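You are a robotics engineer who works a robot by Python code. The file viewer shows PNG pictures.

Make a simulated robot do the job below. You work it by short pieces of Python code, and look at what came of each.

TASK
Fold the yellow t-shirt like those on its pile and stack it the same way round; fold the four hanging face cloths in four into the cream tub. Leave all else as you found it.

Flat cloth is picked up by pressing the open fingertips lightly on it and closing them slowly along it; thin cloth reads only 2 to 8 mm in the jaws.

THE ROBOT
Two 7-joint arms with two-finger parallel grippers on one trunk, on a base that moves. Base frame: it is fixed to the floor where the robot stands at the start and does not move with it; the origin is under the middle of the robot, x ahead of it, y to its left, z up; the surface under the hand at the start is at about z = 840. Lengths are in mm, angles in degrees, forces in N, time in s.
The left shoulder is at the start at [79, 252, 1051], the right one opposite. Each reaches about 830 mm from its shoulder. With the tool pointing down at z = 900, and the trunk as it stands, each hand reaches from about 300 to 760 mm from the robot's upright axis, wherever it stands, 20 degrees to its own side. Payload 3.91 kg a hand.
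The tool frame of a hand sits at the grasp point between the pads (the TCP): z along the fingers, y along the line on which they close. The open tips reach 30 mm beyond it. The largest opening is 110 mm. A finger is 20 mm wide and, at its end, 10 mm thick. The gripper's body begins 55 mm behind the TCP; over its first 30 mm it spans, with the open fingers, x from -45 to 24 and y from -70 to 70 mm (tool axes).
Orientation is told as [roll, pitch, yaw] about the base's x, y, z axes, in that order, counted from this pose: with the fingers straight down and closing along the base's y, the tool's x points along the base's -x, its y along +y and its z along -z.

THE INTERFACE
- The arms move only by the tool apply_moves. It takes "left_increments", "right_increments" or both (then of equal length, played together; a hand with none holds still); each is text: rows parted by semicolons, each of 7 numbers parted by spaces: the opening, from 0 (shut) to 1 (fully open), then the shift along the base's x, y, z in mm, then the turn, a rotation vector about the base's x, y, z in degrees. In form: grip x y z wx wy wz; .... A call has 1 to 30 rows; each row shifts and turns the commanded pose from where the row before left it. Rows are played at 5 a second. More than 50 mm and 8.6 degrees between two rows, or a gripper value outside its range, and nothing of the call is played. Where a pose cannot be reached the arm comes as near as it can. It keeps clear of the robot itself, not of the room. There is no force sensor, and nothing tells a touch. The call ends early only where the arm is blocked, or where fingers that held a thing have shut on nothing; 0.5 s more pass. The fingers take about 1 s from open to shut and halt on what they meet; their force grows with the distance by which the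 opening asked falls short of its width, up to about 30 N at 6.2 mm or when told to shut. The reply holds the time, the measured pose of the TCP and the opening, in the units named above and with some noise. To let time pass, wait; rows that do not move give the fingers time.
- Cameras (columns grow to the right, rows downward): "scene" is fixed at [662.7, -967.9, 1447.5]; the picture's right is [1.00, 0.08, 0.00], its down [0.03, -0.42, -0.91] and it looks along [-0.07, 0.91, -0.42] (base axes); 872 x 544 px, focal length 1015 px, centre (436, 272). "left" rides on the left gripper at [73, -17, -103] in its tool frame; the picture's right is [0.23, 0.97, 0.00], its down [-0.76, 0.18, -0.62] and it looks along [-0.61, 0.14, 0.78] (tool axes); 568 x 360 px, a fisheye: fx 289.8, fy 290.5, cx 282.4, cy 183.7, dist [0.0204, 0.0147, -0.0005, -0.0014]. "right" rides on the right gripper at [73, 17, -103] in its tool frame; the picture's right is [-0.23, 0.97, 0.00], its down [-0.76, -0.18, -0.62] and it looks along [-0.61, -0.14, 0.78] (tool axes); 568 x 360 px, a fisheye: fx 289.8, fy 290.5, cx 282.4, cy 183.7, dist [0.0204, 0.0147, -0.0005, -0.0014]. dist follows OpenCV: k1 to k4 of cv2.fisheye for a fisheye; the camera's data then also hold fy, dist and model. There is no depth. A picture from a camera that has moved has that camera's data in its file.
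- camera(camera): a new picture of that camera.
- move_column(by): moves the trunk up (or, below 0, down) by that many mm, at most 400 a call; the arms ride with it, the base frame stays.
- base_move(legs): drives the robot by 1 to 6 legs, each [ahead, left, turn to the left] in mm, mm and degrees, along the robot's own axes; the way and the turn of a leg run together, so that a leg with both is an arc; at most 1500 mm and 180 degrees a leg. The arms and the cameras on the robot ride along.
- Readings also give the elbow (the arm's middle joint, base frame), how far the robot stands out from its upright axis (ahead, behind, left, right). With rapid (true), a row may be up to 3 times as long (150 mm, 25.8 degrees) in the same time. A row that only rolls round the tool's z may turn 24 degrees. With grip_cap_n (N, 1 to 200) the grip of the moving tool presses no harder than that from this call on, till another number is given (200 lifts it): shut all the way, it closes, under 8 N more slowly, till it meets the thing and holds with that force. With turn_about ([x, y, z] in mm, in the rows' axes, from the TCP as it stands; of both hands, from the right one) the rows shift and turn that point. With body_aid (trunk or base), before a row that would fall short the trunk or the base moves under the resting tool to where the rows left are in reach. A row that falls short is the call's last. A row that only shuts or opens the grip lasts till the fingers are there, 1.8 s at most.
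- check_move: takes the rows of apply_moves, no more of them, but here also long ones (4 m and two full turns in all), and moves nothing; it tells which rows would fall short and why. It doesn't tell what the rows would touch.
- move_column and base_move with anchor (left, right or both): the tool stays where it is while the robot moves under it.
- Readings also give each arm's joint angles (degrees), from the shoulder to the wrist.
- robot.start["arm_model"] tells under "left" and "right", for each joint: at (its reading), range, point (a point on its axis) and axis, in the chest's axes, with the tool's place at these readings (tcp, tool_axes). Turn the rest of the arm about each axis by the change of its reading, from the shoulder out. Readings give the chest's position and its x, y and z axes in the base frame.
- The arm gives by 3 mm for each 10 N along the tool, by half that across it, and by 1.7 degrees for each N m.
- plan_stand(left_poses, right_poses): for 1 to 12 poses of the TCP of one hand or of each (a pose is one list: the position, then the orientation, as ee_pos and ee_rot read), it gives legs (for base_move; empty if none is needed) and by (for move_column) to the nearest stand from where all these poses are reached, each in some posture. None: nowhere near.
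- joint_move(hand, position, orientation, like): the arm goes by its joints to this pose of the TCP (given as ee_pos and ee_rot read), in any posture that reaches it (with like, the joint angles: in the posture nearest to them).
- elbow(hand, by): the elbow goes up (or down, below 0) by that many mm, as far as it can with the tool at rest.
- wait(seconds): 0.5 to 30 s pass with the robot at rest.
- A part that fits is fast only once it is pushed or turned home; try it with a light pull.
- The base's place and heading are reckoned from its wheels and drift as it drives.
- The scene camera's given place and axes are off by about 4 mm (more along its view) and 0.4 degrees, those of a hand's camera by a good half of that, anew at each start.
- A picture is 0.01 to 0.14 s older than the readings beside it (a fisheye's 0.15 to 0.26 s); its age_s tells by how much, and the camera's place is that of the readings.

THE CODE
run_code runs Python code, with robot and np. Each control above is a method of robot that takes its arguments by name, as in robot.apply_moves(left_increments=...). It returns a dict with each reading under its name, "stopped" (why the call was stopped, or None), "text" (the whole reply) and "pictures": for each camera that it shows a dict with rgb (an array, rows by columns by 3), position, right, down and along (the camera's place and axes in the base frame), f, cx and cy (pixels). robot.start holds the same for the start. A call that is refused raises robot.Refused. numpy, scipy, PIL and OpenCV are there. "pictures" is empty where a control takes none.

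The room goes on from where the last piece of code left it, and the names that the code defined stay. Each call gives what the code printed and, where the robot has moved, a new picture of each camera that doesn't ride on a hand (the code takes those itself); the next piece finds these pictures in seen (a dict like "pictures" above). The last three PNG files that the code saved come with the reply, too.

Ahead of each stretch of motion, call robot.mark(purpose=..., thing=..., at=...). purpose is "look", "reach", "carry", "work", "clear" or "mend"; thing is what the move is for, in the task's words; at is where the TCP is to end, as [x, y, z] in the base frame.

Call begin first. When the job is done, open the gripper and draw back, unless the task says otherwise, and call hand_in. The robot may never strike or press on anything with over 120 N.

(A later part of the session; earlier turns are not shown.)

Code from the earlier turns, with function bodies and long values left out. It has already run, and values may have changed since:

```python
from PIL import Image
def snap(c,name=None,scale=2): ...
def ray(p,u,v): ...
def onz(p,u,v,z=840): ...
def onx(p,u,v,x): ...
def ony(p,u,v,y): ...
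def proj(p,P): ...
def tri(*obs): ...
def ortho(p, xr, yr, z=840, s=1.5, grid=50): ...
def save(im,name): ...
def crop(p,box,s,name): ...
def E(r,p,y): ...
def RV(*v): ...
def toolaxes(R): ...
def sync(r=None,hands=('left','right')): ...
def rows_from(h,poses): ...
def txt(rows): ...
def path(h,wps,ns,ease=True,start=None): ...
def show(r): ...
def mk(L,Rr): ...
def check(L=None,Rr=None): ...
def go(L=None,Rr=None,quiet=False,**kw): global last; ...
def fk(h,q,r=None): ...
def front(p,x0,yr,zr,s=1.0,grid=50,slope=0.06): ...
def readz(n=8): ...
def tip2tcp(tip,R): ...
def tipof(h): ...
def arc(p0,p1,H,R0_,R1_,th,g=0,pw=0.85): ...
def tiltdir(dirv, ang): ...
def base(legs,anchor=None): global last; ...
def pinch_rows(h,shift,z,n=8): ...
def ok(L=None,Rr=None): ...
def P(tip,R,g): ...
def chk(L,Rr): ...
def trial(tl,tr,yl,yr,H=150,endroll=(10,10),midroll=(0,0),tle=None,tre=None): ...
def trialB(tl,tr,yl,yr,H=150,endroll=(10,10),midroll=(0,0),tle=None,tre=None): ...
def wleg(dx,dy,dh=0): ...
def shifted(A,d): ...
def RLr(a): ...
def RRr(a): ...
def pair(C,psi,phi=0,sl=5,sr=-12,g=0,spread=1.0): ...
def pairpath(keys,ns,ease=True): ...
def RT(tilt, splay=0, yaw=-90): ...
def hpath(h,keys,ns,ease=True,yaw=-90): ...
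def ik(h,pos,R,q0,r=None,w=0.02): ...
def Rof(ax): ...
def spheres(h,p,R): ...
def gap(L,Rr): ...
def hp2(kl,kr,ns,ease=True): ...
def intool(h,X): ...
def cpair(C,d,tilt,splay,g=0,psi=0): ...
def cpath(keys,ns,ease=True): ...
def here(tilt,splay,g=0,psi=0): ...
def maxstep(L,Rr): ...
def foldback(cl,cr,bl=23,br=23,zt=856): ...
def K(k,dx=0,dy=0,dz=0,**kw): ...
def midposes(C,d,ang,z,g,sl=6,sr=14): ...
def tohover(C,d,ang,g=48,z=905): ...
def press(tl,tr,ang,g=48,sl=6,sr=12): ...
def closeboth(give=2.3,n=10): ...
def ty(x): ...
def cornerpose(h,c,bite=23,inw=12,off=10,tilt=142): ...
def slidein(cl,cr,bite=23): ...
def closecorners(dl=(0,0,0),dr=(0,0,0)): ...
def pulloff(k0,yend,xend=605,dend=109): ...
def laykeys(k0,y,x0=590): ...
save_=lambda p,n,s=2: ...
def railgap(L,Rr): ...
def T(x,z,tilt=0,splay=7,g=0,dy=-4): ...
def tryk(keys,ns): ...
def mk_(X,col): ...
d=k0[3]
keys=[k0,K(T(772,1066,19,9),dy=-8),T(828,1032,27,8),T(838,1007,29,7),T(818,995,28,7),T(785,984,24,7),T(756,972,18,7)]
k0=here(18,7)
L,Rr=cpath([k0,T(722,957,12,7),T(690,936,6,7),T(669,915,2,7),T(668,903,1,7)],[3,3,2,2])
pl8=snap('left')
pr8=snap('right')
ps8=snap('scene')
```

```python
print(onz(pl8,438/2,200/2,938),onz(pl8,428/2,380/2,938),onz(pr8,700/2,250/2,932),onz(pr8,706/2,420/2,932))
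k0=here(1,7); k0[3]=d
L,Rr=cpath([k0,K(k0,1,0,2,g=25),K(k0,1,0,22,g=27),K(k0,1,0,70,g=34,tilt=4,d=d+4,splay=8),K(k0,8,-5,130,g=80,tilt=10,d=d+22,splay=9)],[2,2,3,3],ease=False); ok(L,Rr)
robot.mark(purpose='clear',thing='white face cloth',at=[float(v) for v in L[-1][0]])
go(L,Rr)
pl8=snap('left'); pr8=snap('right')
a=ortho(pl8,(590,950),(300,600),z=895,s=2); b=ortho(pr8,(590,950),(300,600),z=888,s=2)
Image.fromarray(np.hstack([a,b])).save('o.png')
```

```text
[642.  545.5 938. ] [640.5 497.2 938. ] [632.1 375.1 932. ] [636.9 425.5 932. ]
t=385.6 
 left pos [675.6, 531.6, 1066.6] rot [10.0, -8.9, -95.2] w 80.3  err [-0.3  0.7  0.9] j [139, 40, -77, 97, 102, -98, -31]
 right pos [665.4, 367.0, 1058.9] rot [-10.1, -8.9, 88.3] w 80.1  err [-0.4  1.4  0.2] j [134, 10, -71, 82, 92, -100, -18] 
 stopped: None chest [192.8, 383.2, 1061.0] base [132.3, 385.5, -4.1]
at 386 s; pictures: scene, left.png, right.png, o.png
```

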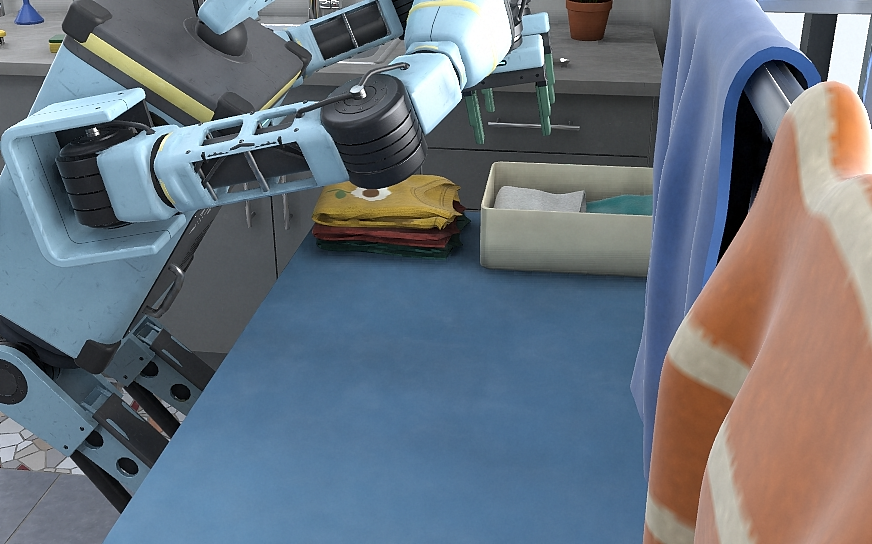

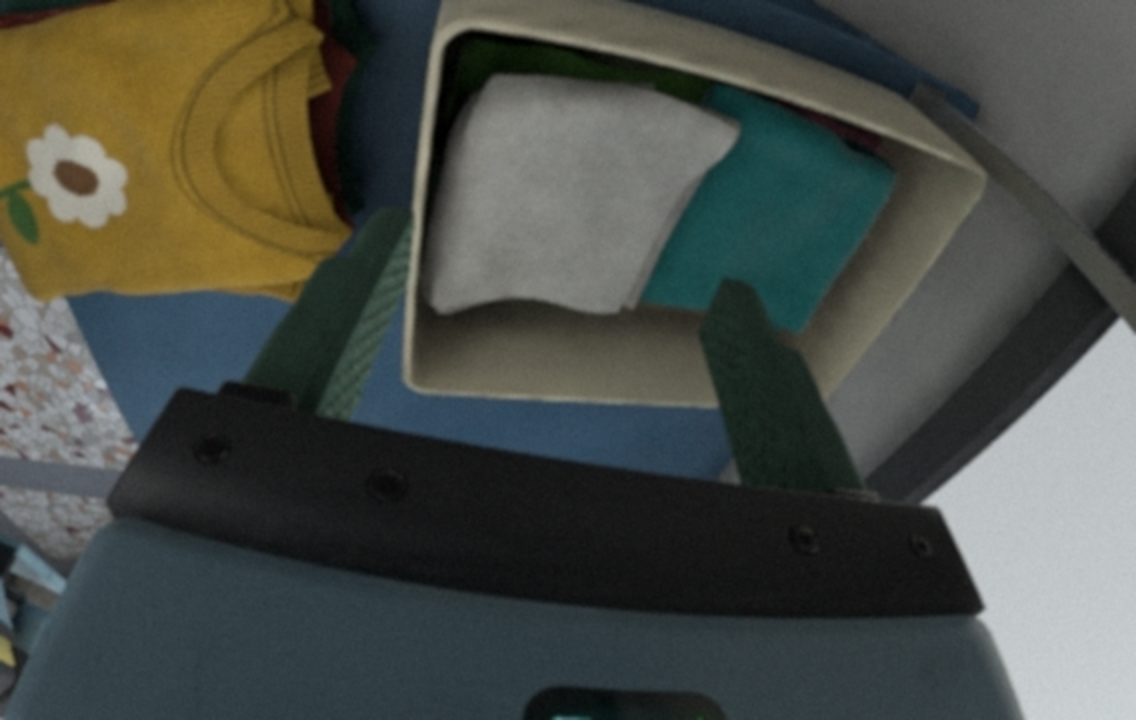

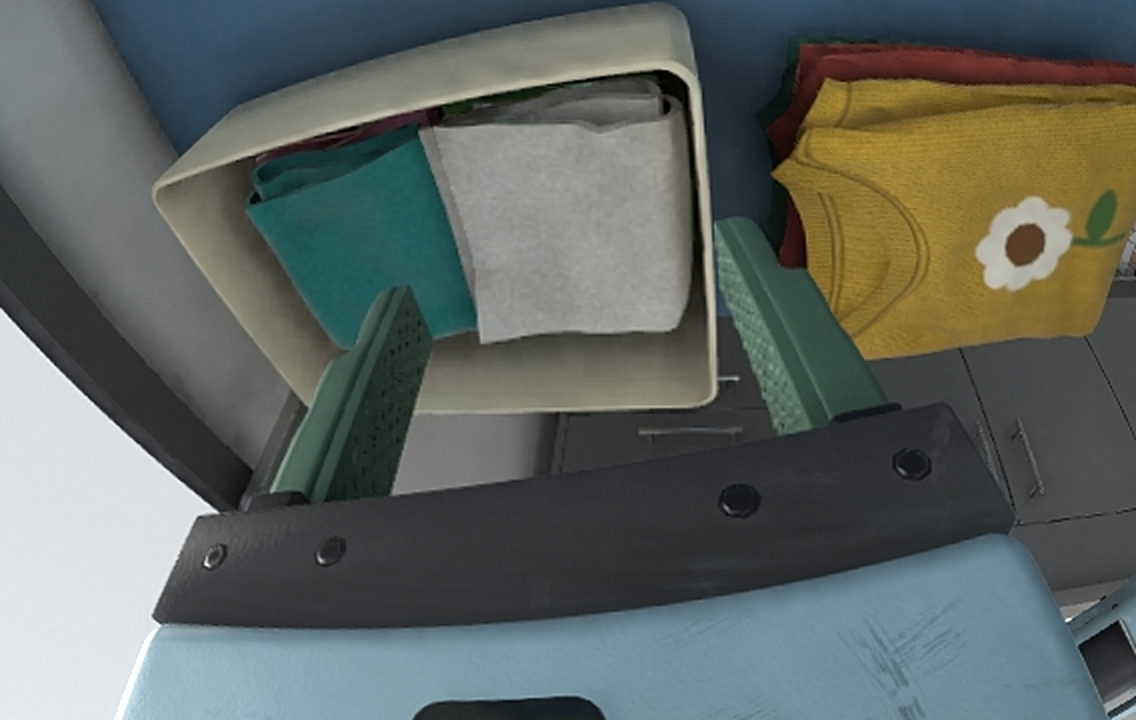

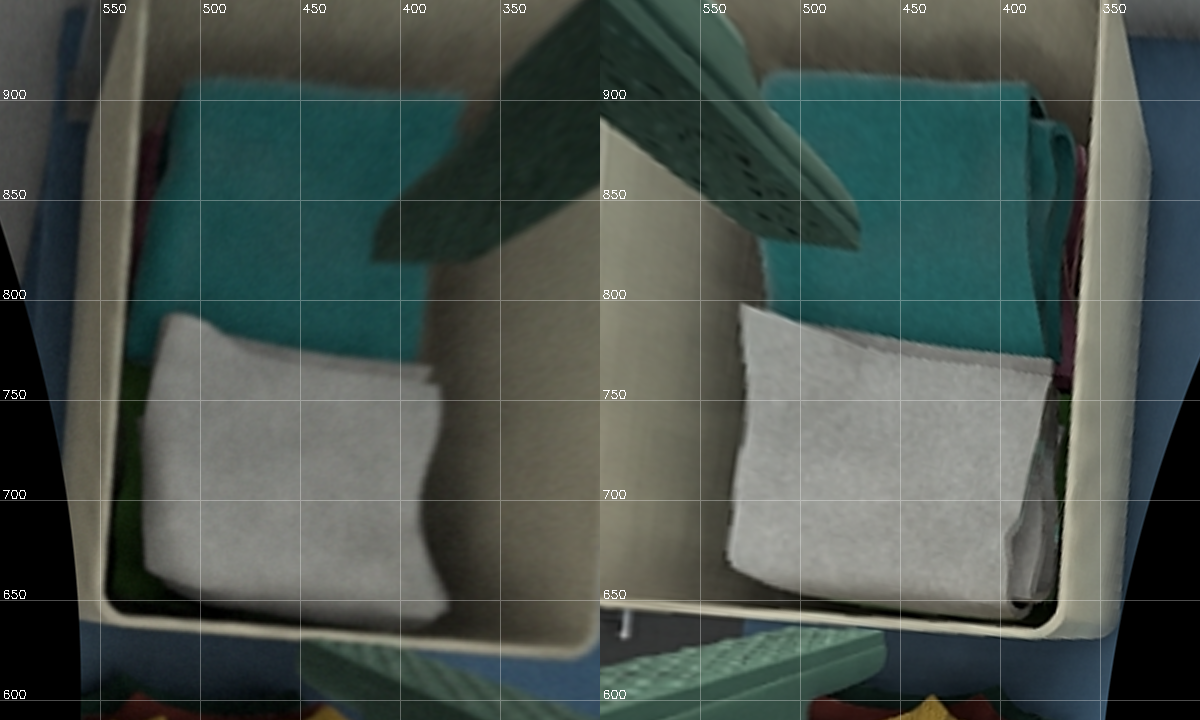

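```python
print('white far-left',tri((pl8,370,63),(pr8,241,172)))
print('white near-left',tri((pl8,247,38),(pr8,338,165)))
print('white near-right',tri((pl8,220,156),(pr8,333,60)))
print('white far-right',tri((pl8,310,156),(pr8,217,63)))
k0=here(10,9,80)
L,Rr=cpath([k0,[600,432,1075,105,16,12,105,0],[530,415,1110,135,22,14,110,0]],[4,4]); ok(L,Rr)
robot.mark(purpose='clear',thing='hands back from the tub',at=[float(v) for v in L[-1][0]])
go(L,Rr)
pl9=snap('left'); pr9=snap('right'); ps9=snap('scene')
```

```text
white far-left (array([789.4, 518.9, 900.7]), [0.5, 0.5])
white near-left (array([665.9, 527.3, 897.8]), [0.6, 0.6])
white near-right (array([647.1, 388.8, 907.2]), [0.3, 0.3])
white far-right (array([761.6, 374.7, 888. ]), [0.7, 0.7])
right hand would fall short: row 7, 8 (row 7: the arm would meet the robot's body; short by 22.0 mm and 1.0 degrees; the last pose is in reach with the trunk moved by 50.0 mm; with body_aid the robot looks for a place from which the rows are in reach)
Traceback (most recent call last):
  File "code154", line 6, in <module>
    L,Rr=cpath([k0,[600,432,1075,105,16,12,105,0],[530,415,1110,135,22,14,110,0]],[4,4]); ok(L,Rr)
                                                                                          ~~^^^^^^
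  File "code24", line 6, in ok
    if 'every row is in reach' not in r['text']: print(r['text']); raise RuntimeError('not in reach')
                                                                   ^^^^^^^^^^^^^^^^^^^^^^^^^^^^^^^^^^
RuntimeError: not in reach
at 386 s; pictures: scene
```

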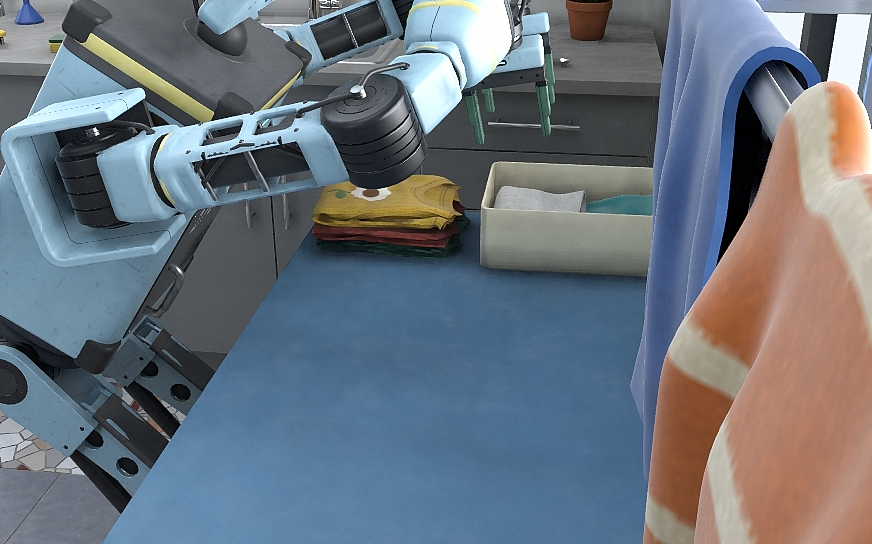

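```python
L,Rr=cpath([k0,[615,420,1075,120,14,12,105,0],[555,385,1105,175,18,14,110,0]],[4,4]); ok(L,Rr)
robot.mark(purpose='clear',thing='hands back from the tub',at=[float(v) for v in L[-1][0]])
go(L,Rr)
pl9=snap('left'); pr9=snap('right'); ps9=snap('scene')
```

```text
t=387.7 
 left pos [556.7, 568.3, 1136.2] rot [18.5, -13.4, -97.9] w 109.3  err [-0.4  0.8  0. ] j [147, 54, -66, 118, 113, -100, -20]
 right pos [533.8, 204.6, 1128.5] rot [-18.5, -13.3, 91.2] w 109.1  err [-1.1  1.  -0.7] j [141, 44, -61, 118, 108, -102, -12] 
 stopped: None chest [192.8, 383.3, 1060.7] base [132.3, 385.5, -4.1]
at 388 s; pictures: scene, left.png, right.png, scene.png
```

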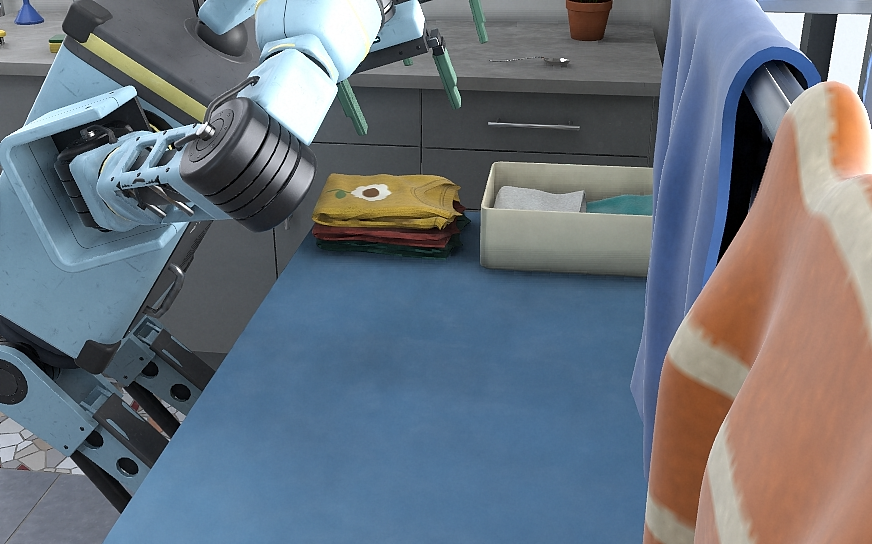

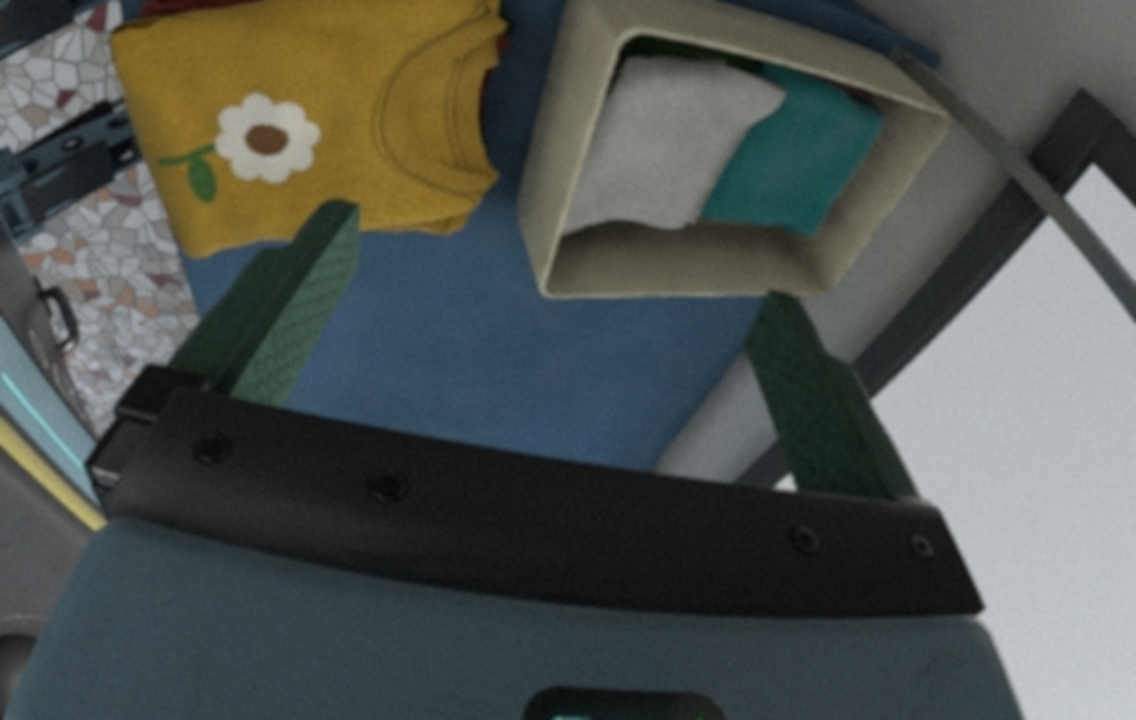

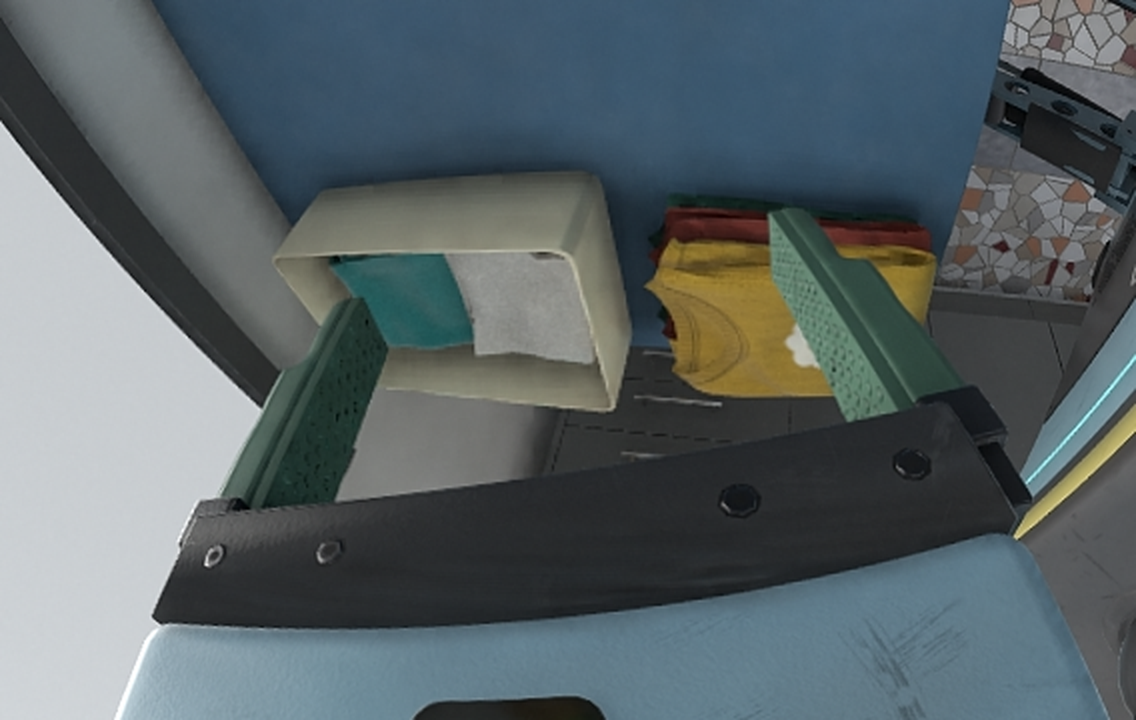

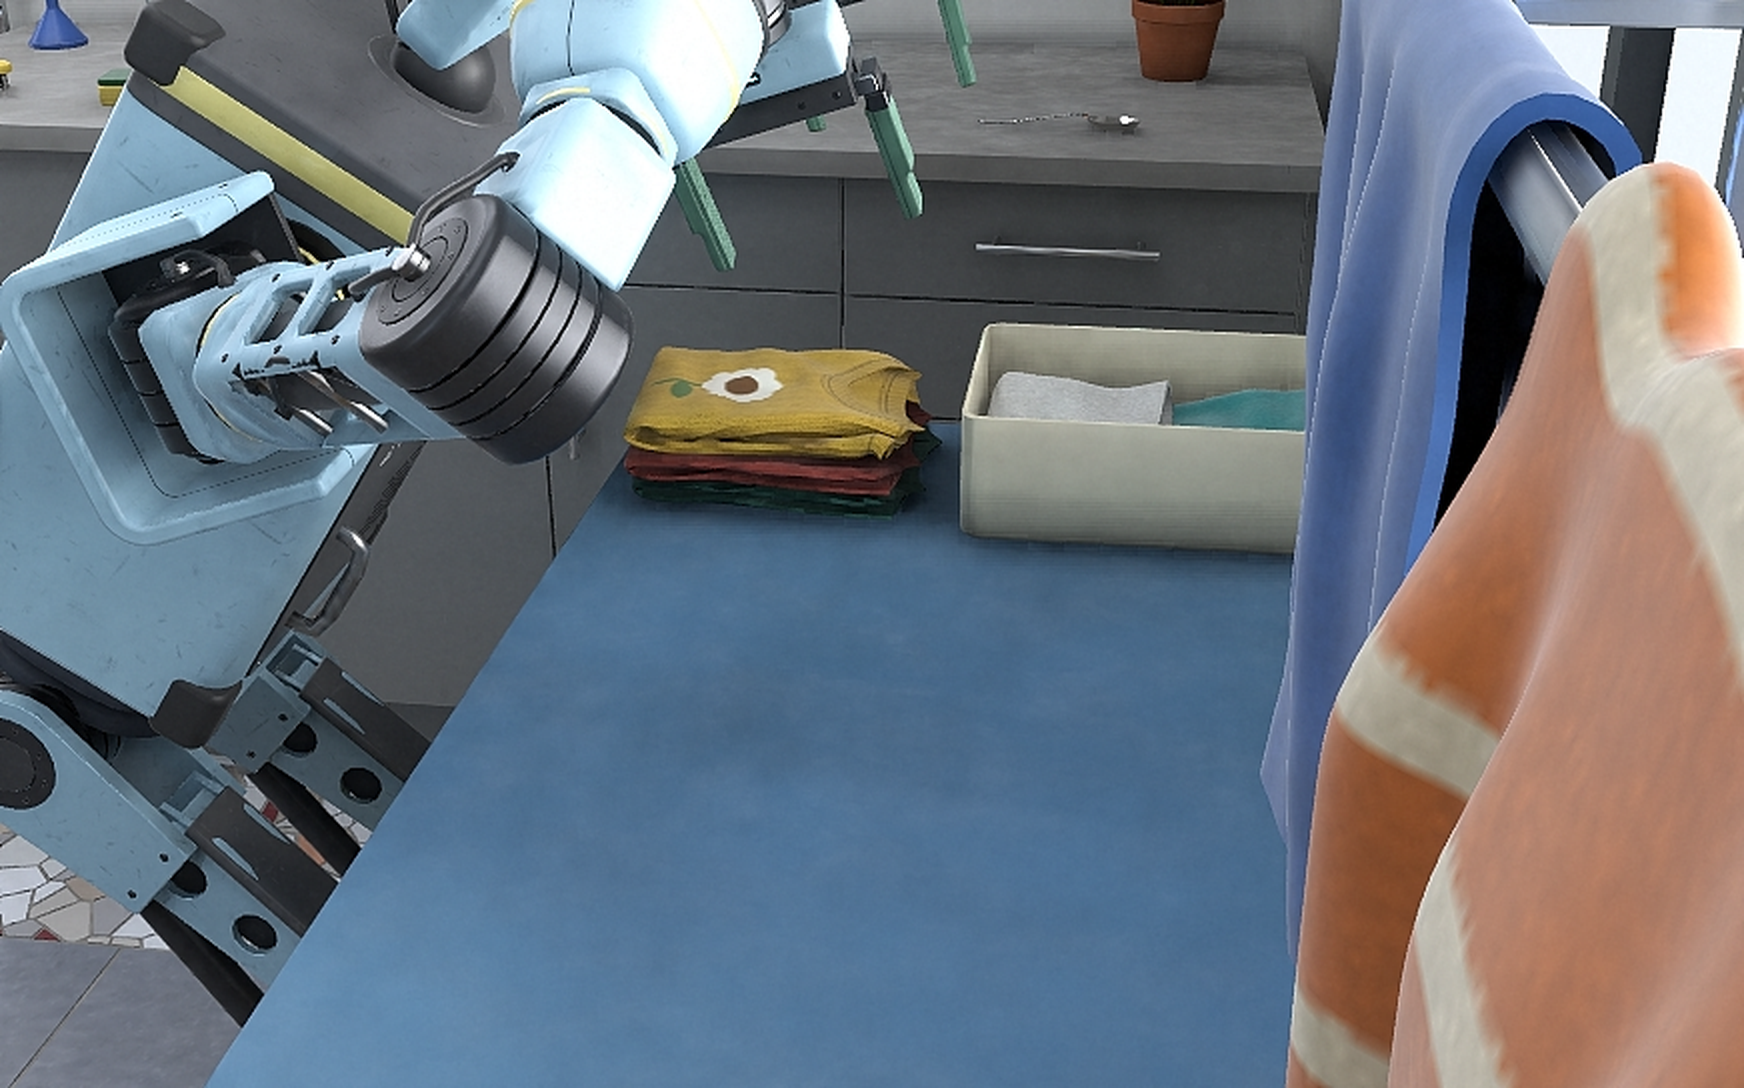

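```python
s0=robot.start['pictures']['scene']['rgb']
Image.fromarray(np.vstack([s0,ps9['rgb']])).resize((1308,1632)).save('a.png')
```

```text
at 388 s; pictures: a.png
```

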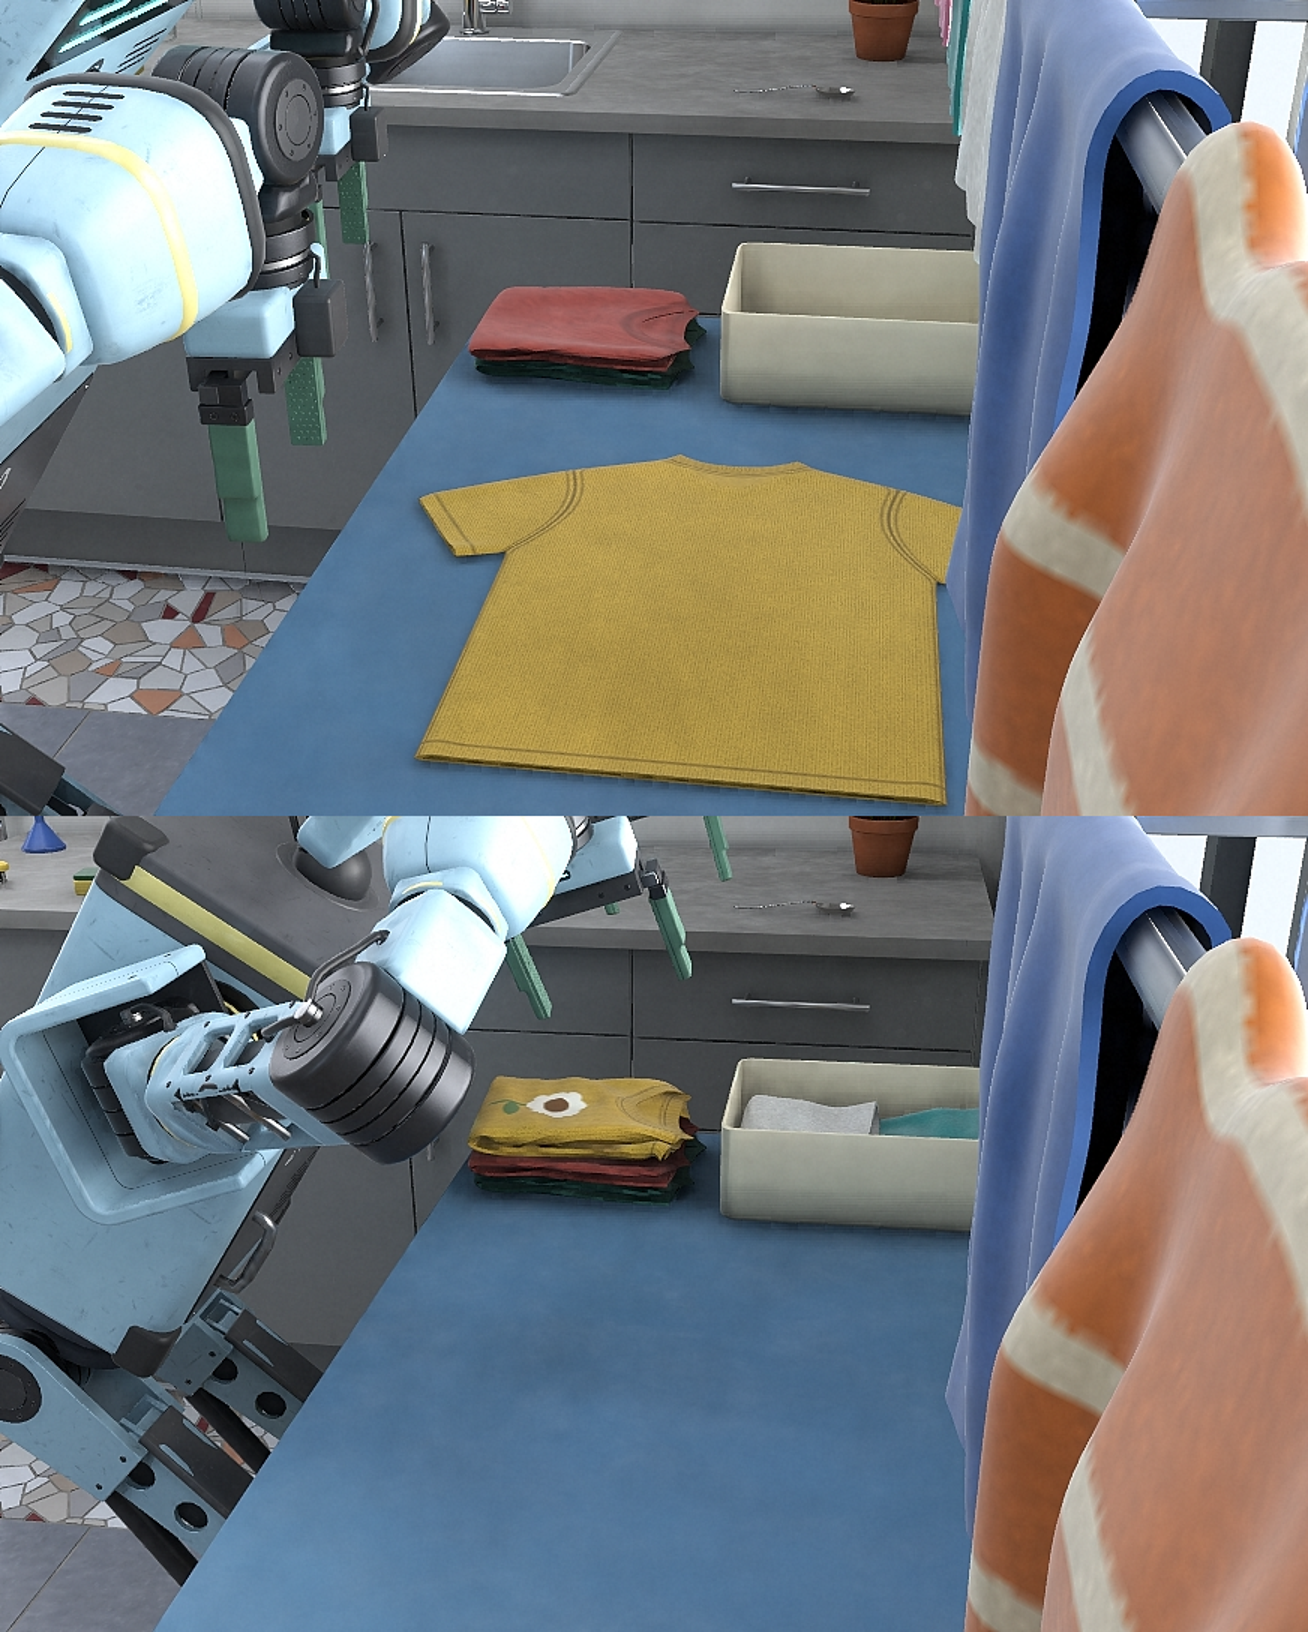

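Request:
hand_in()

```text
Handed in.
```

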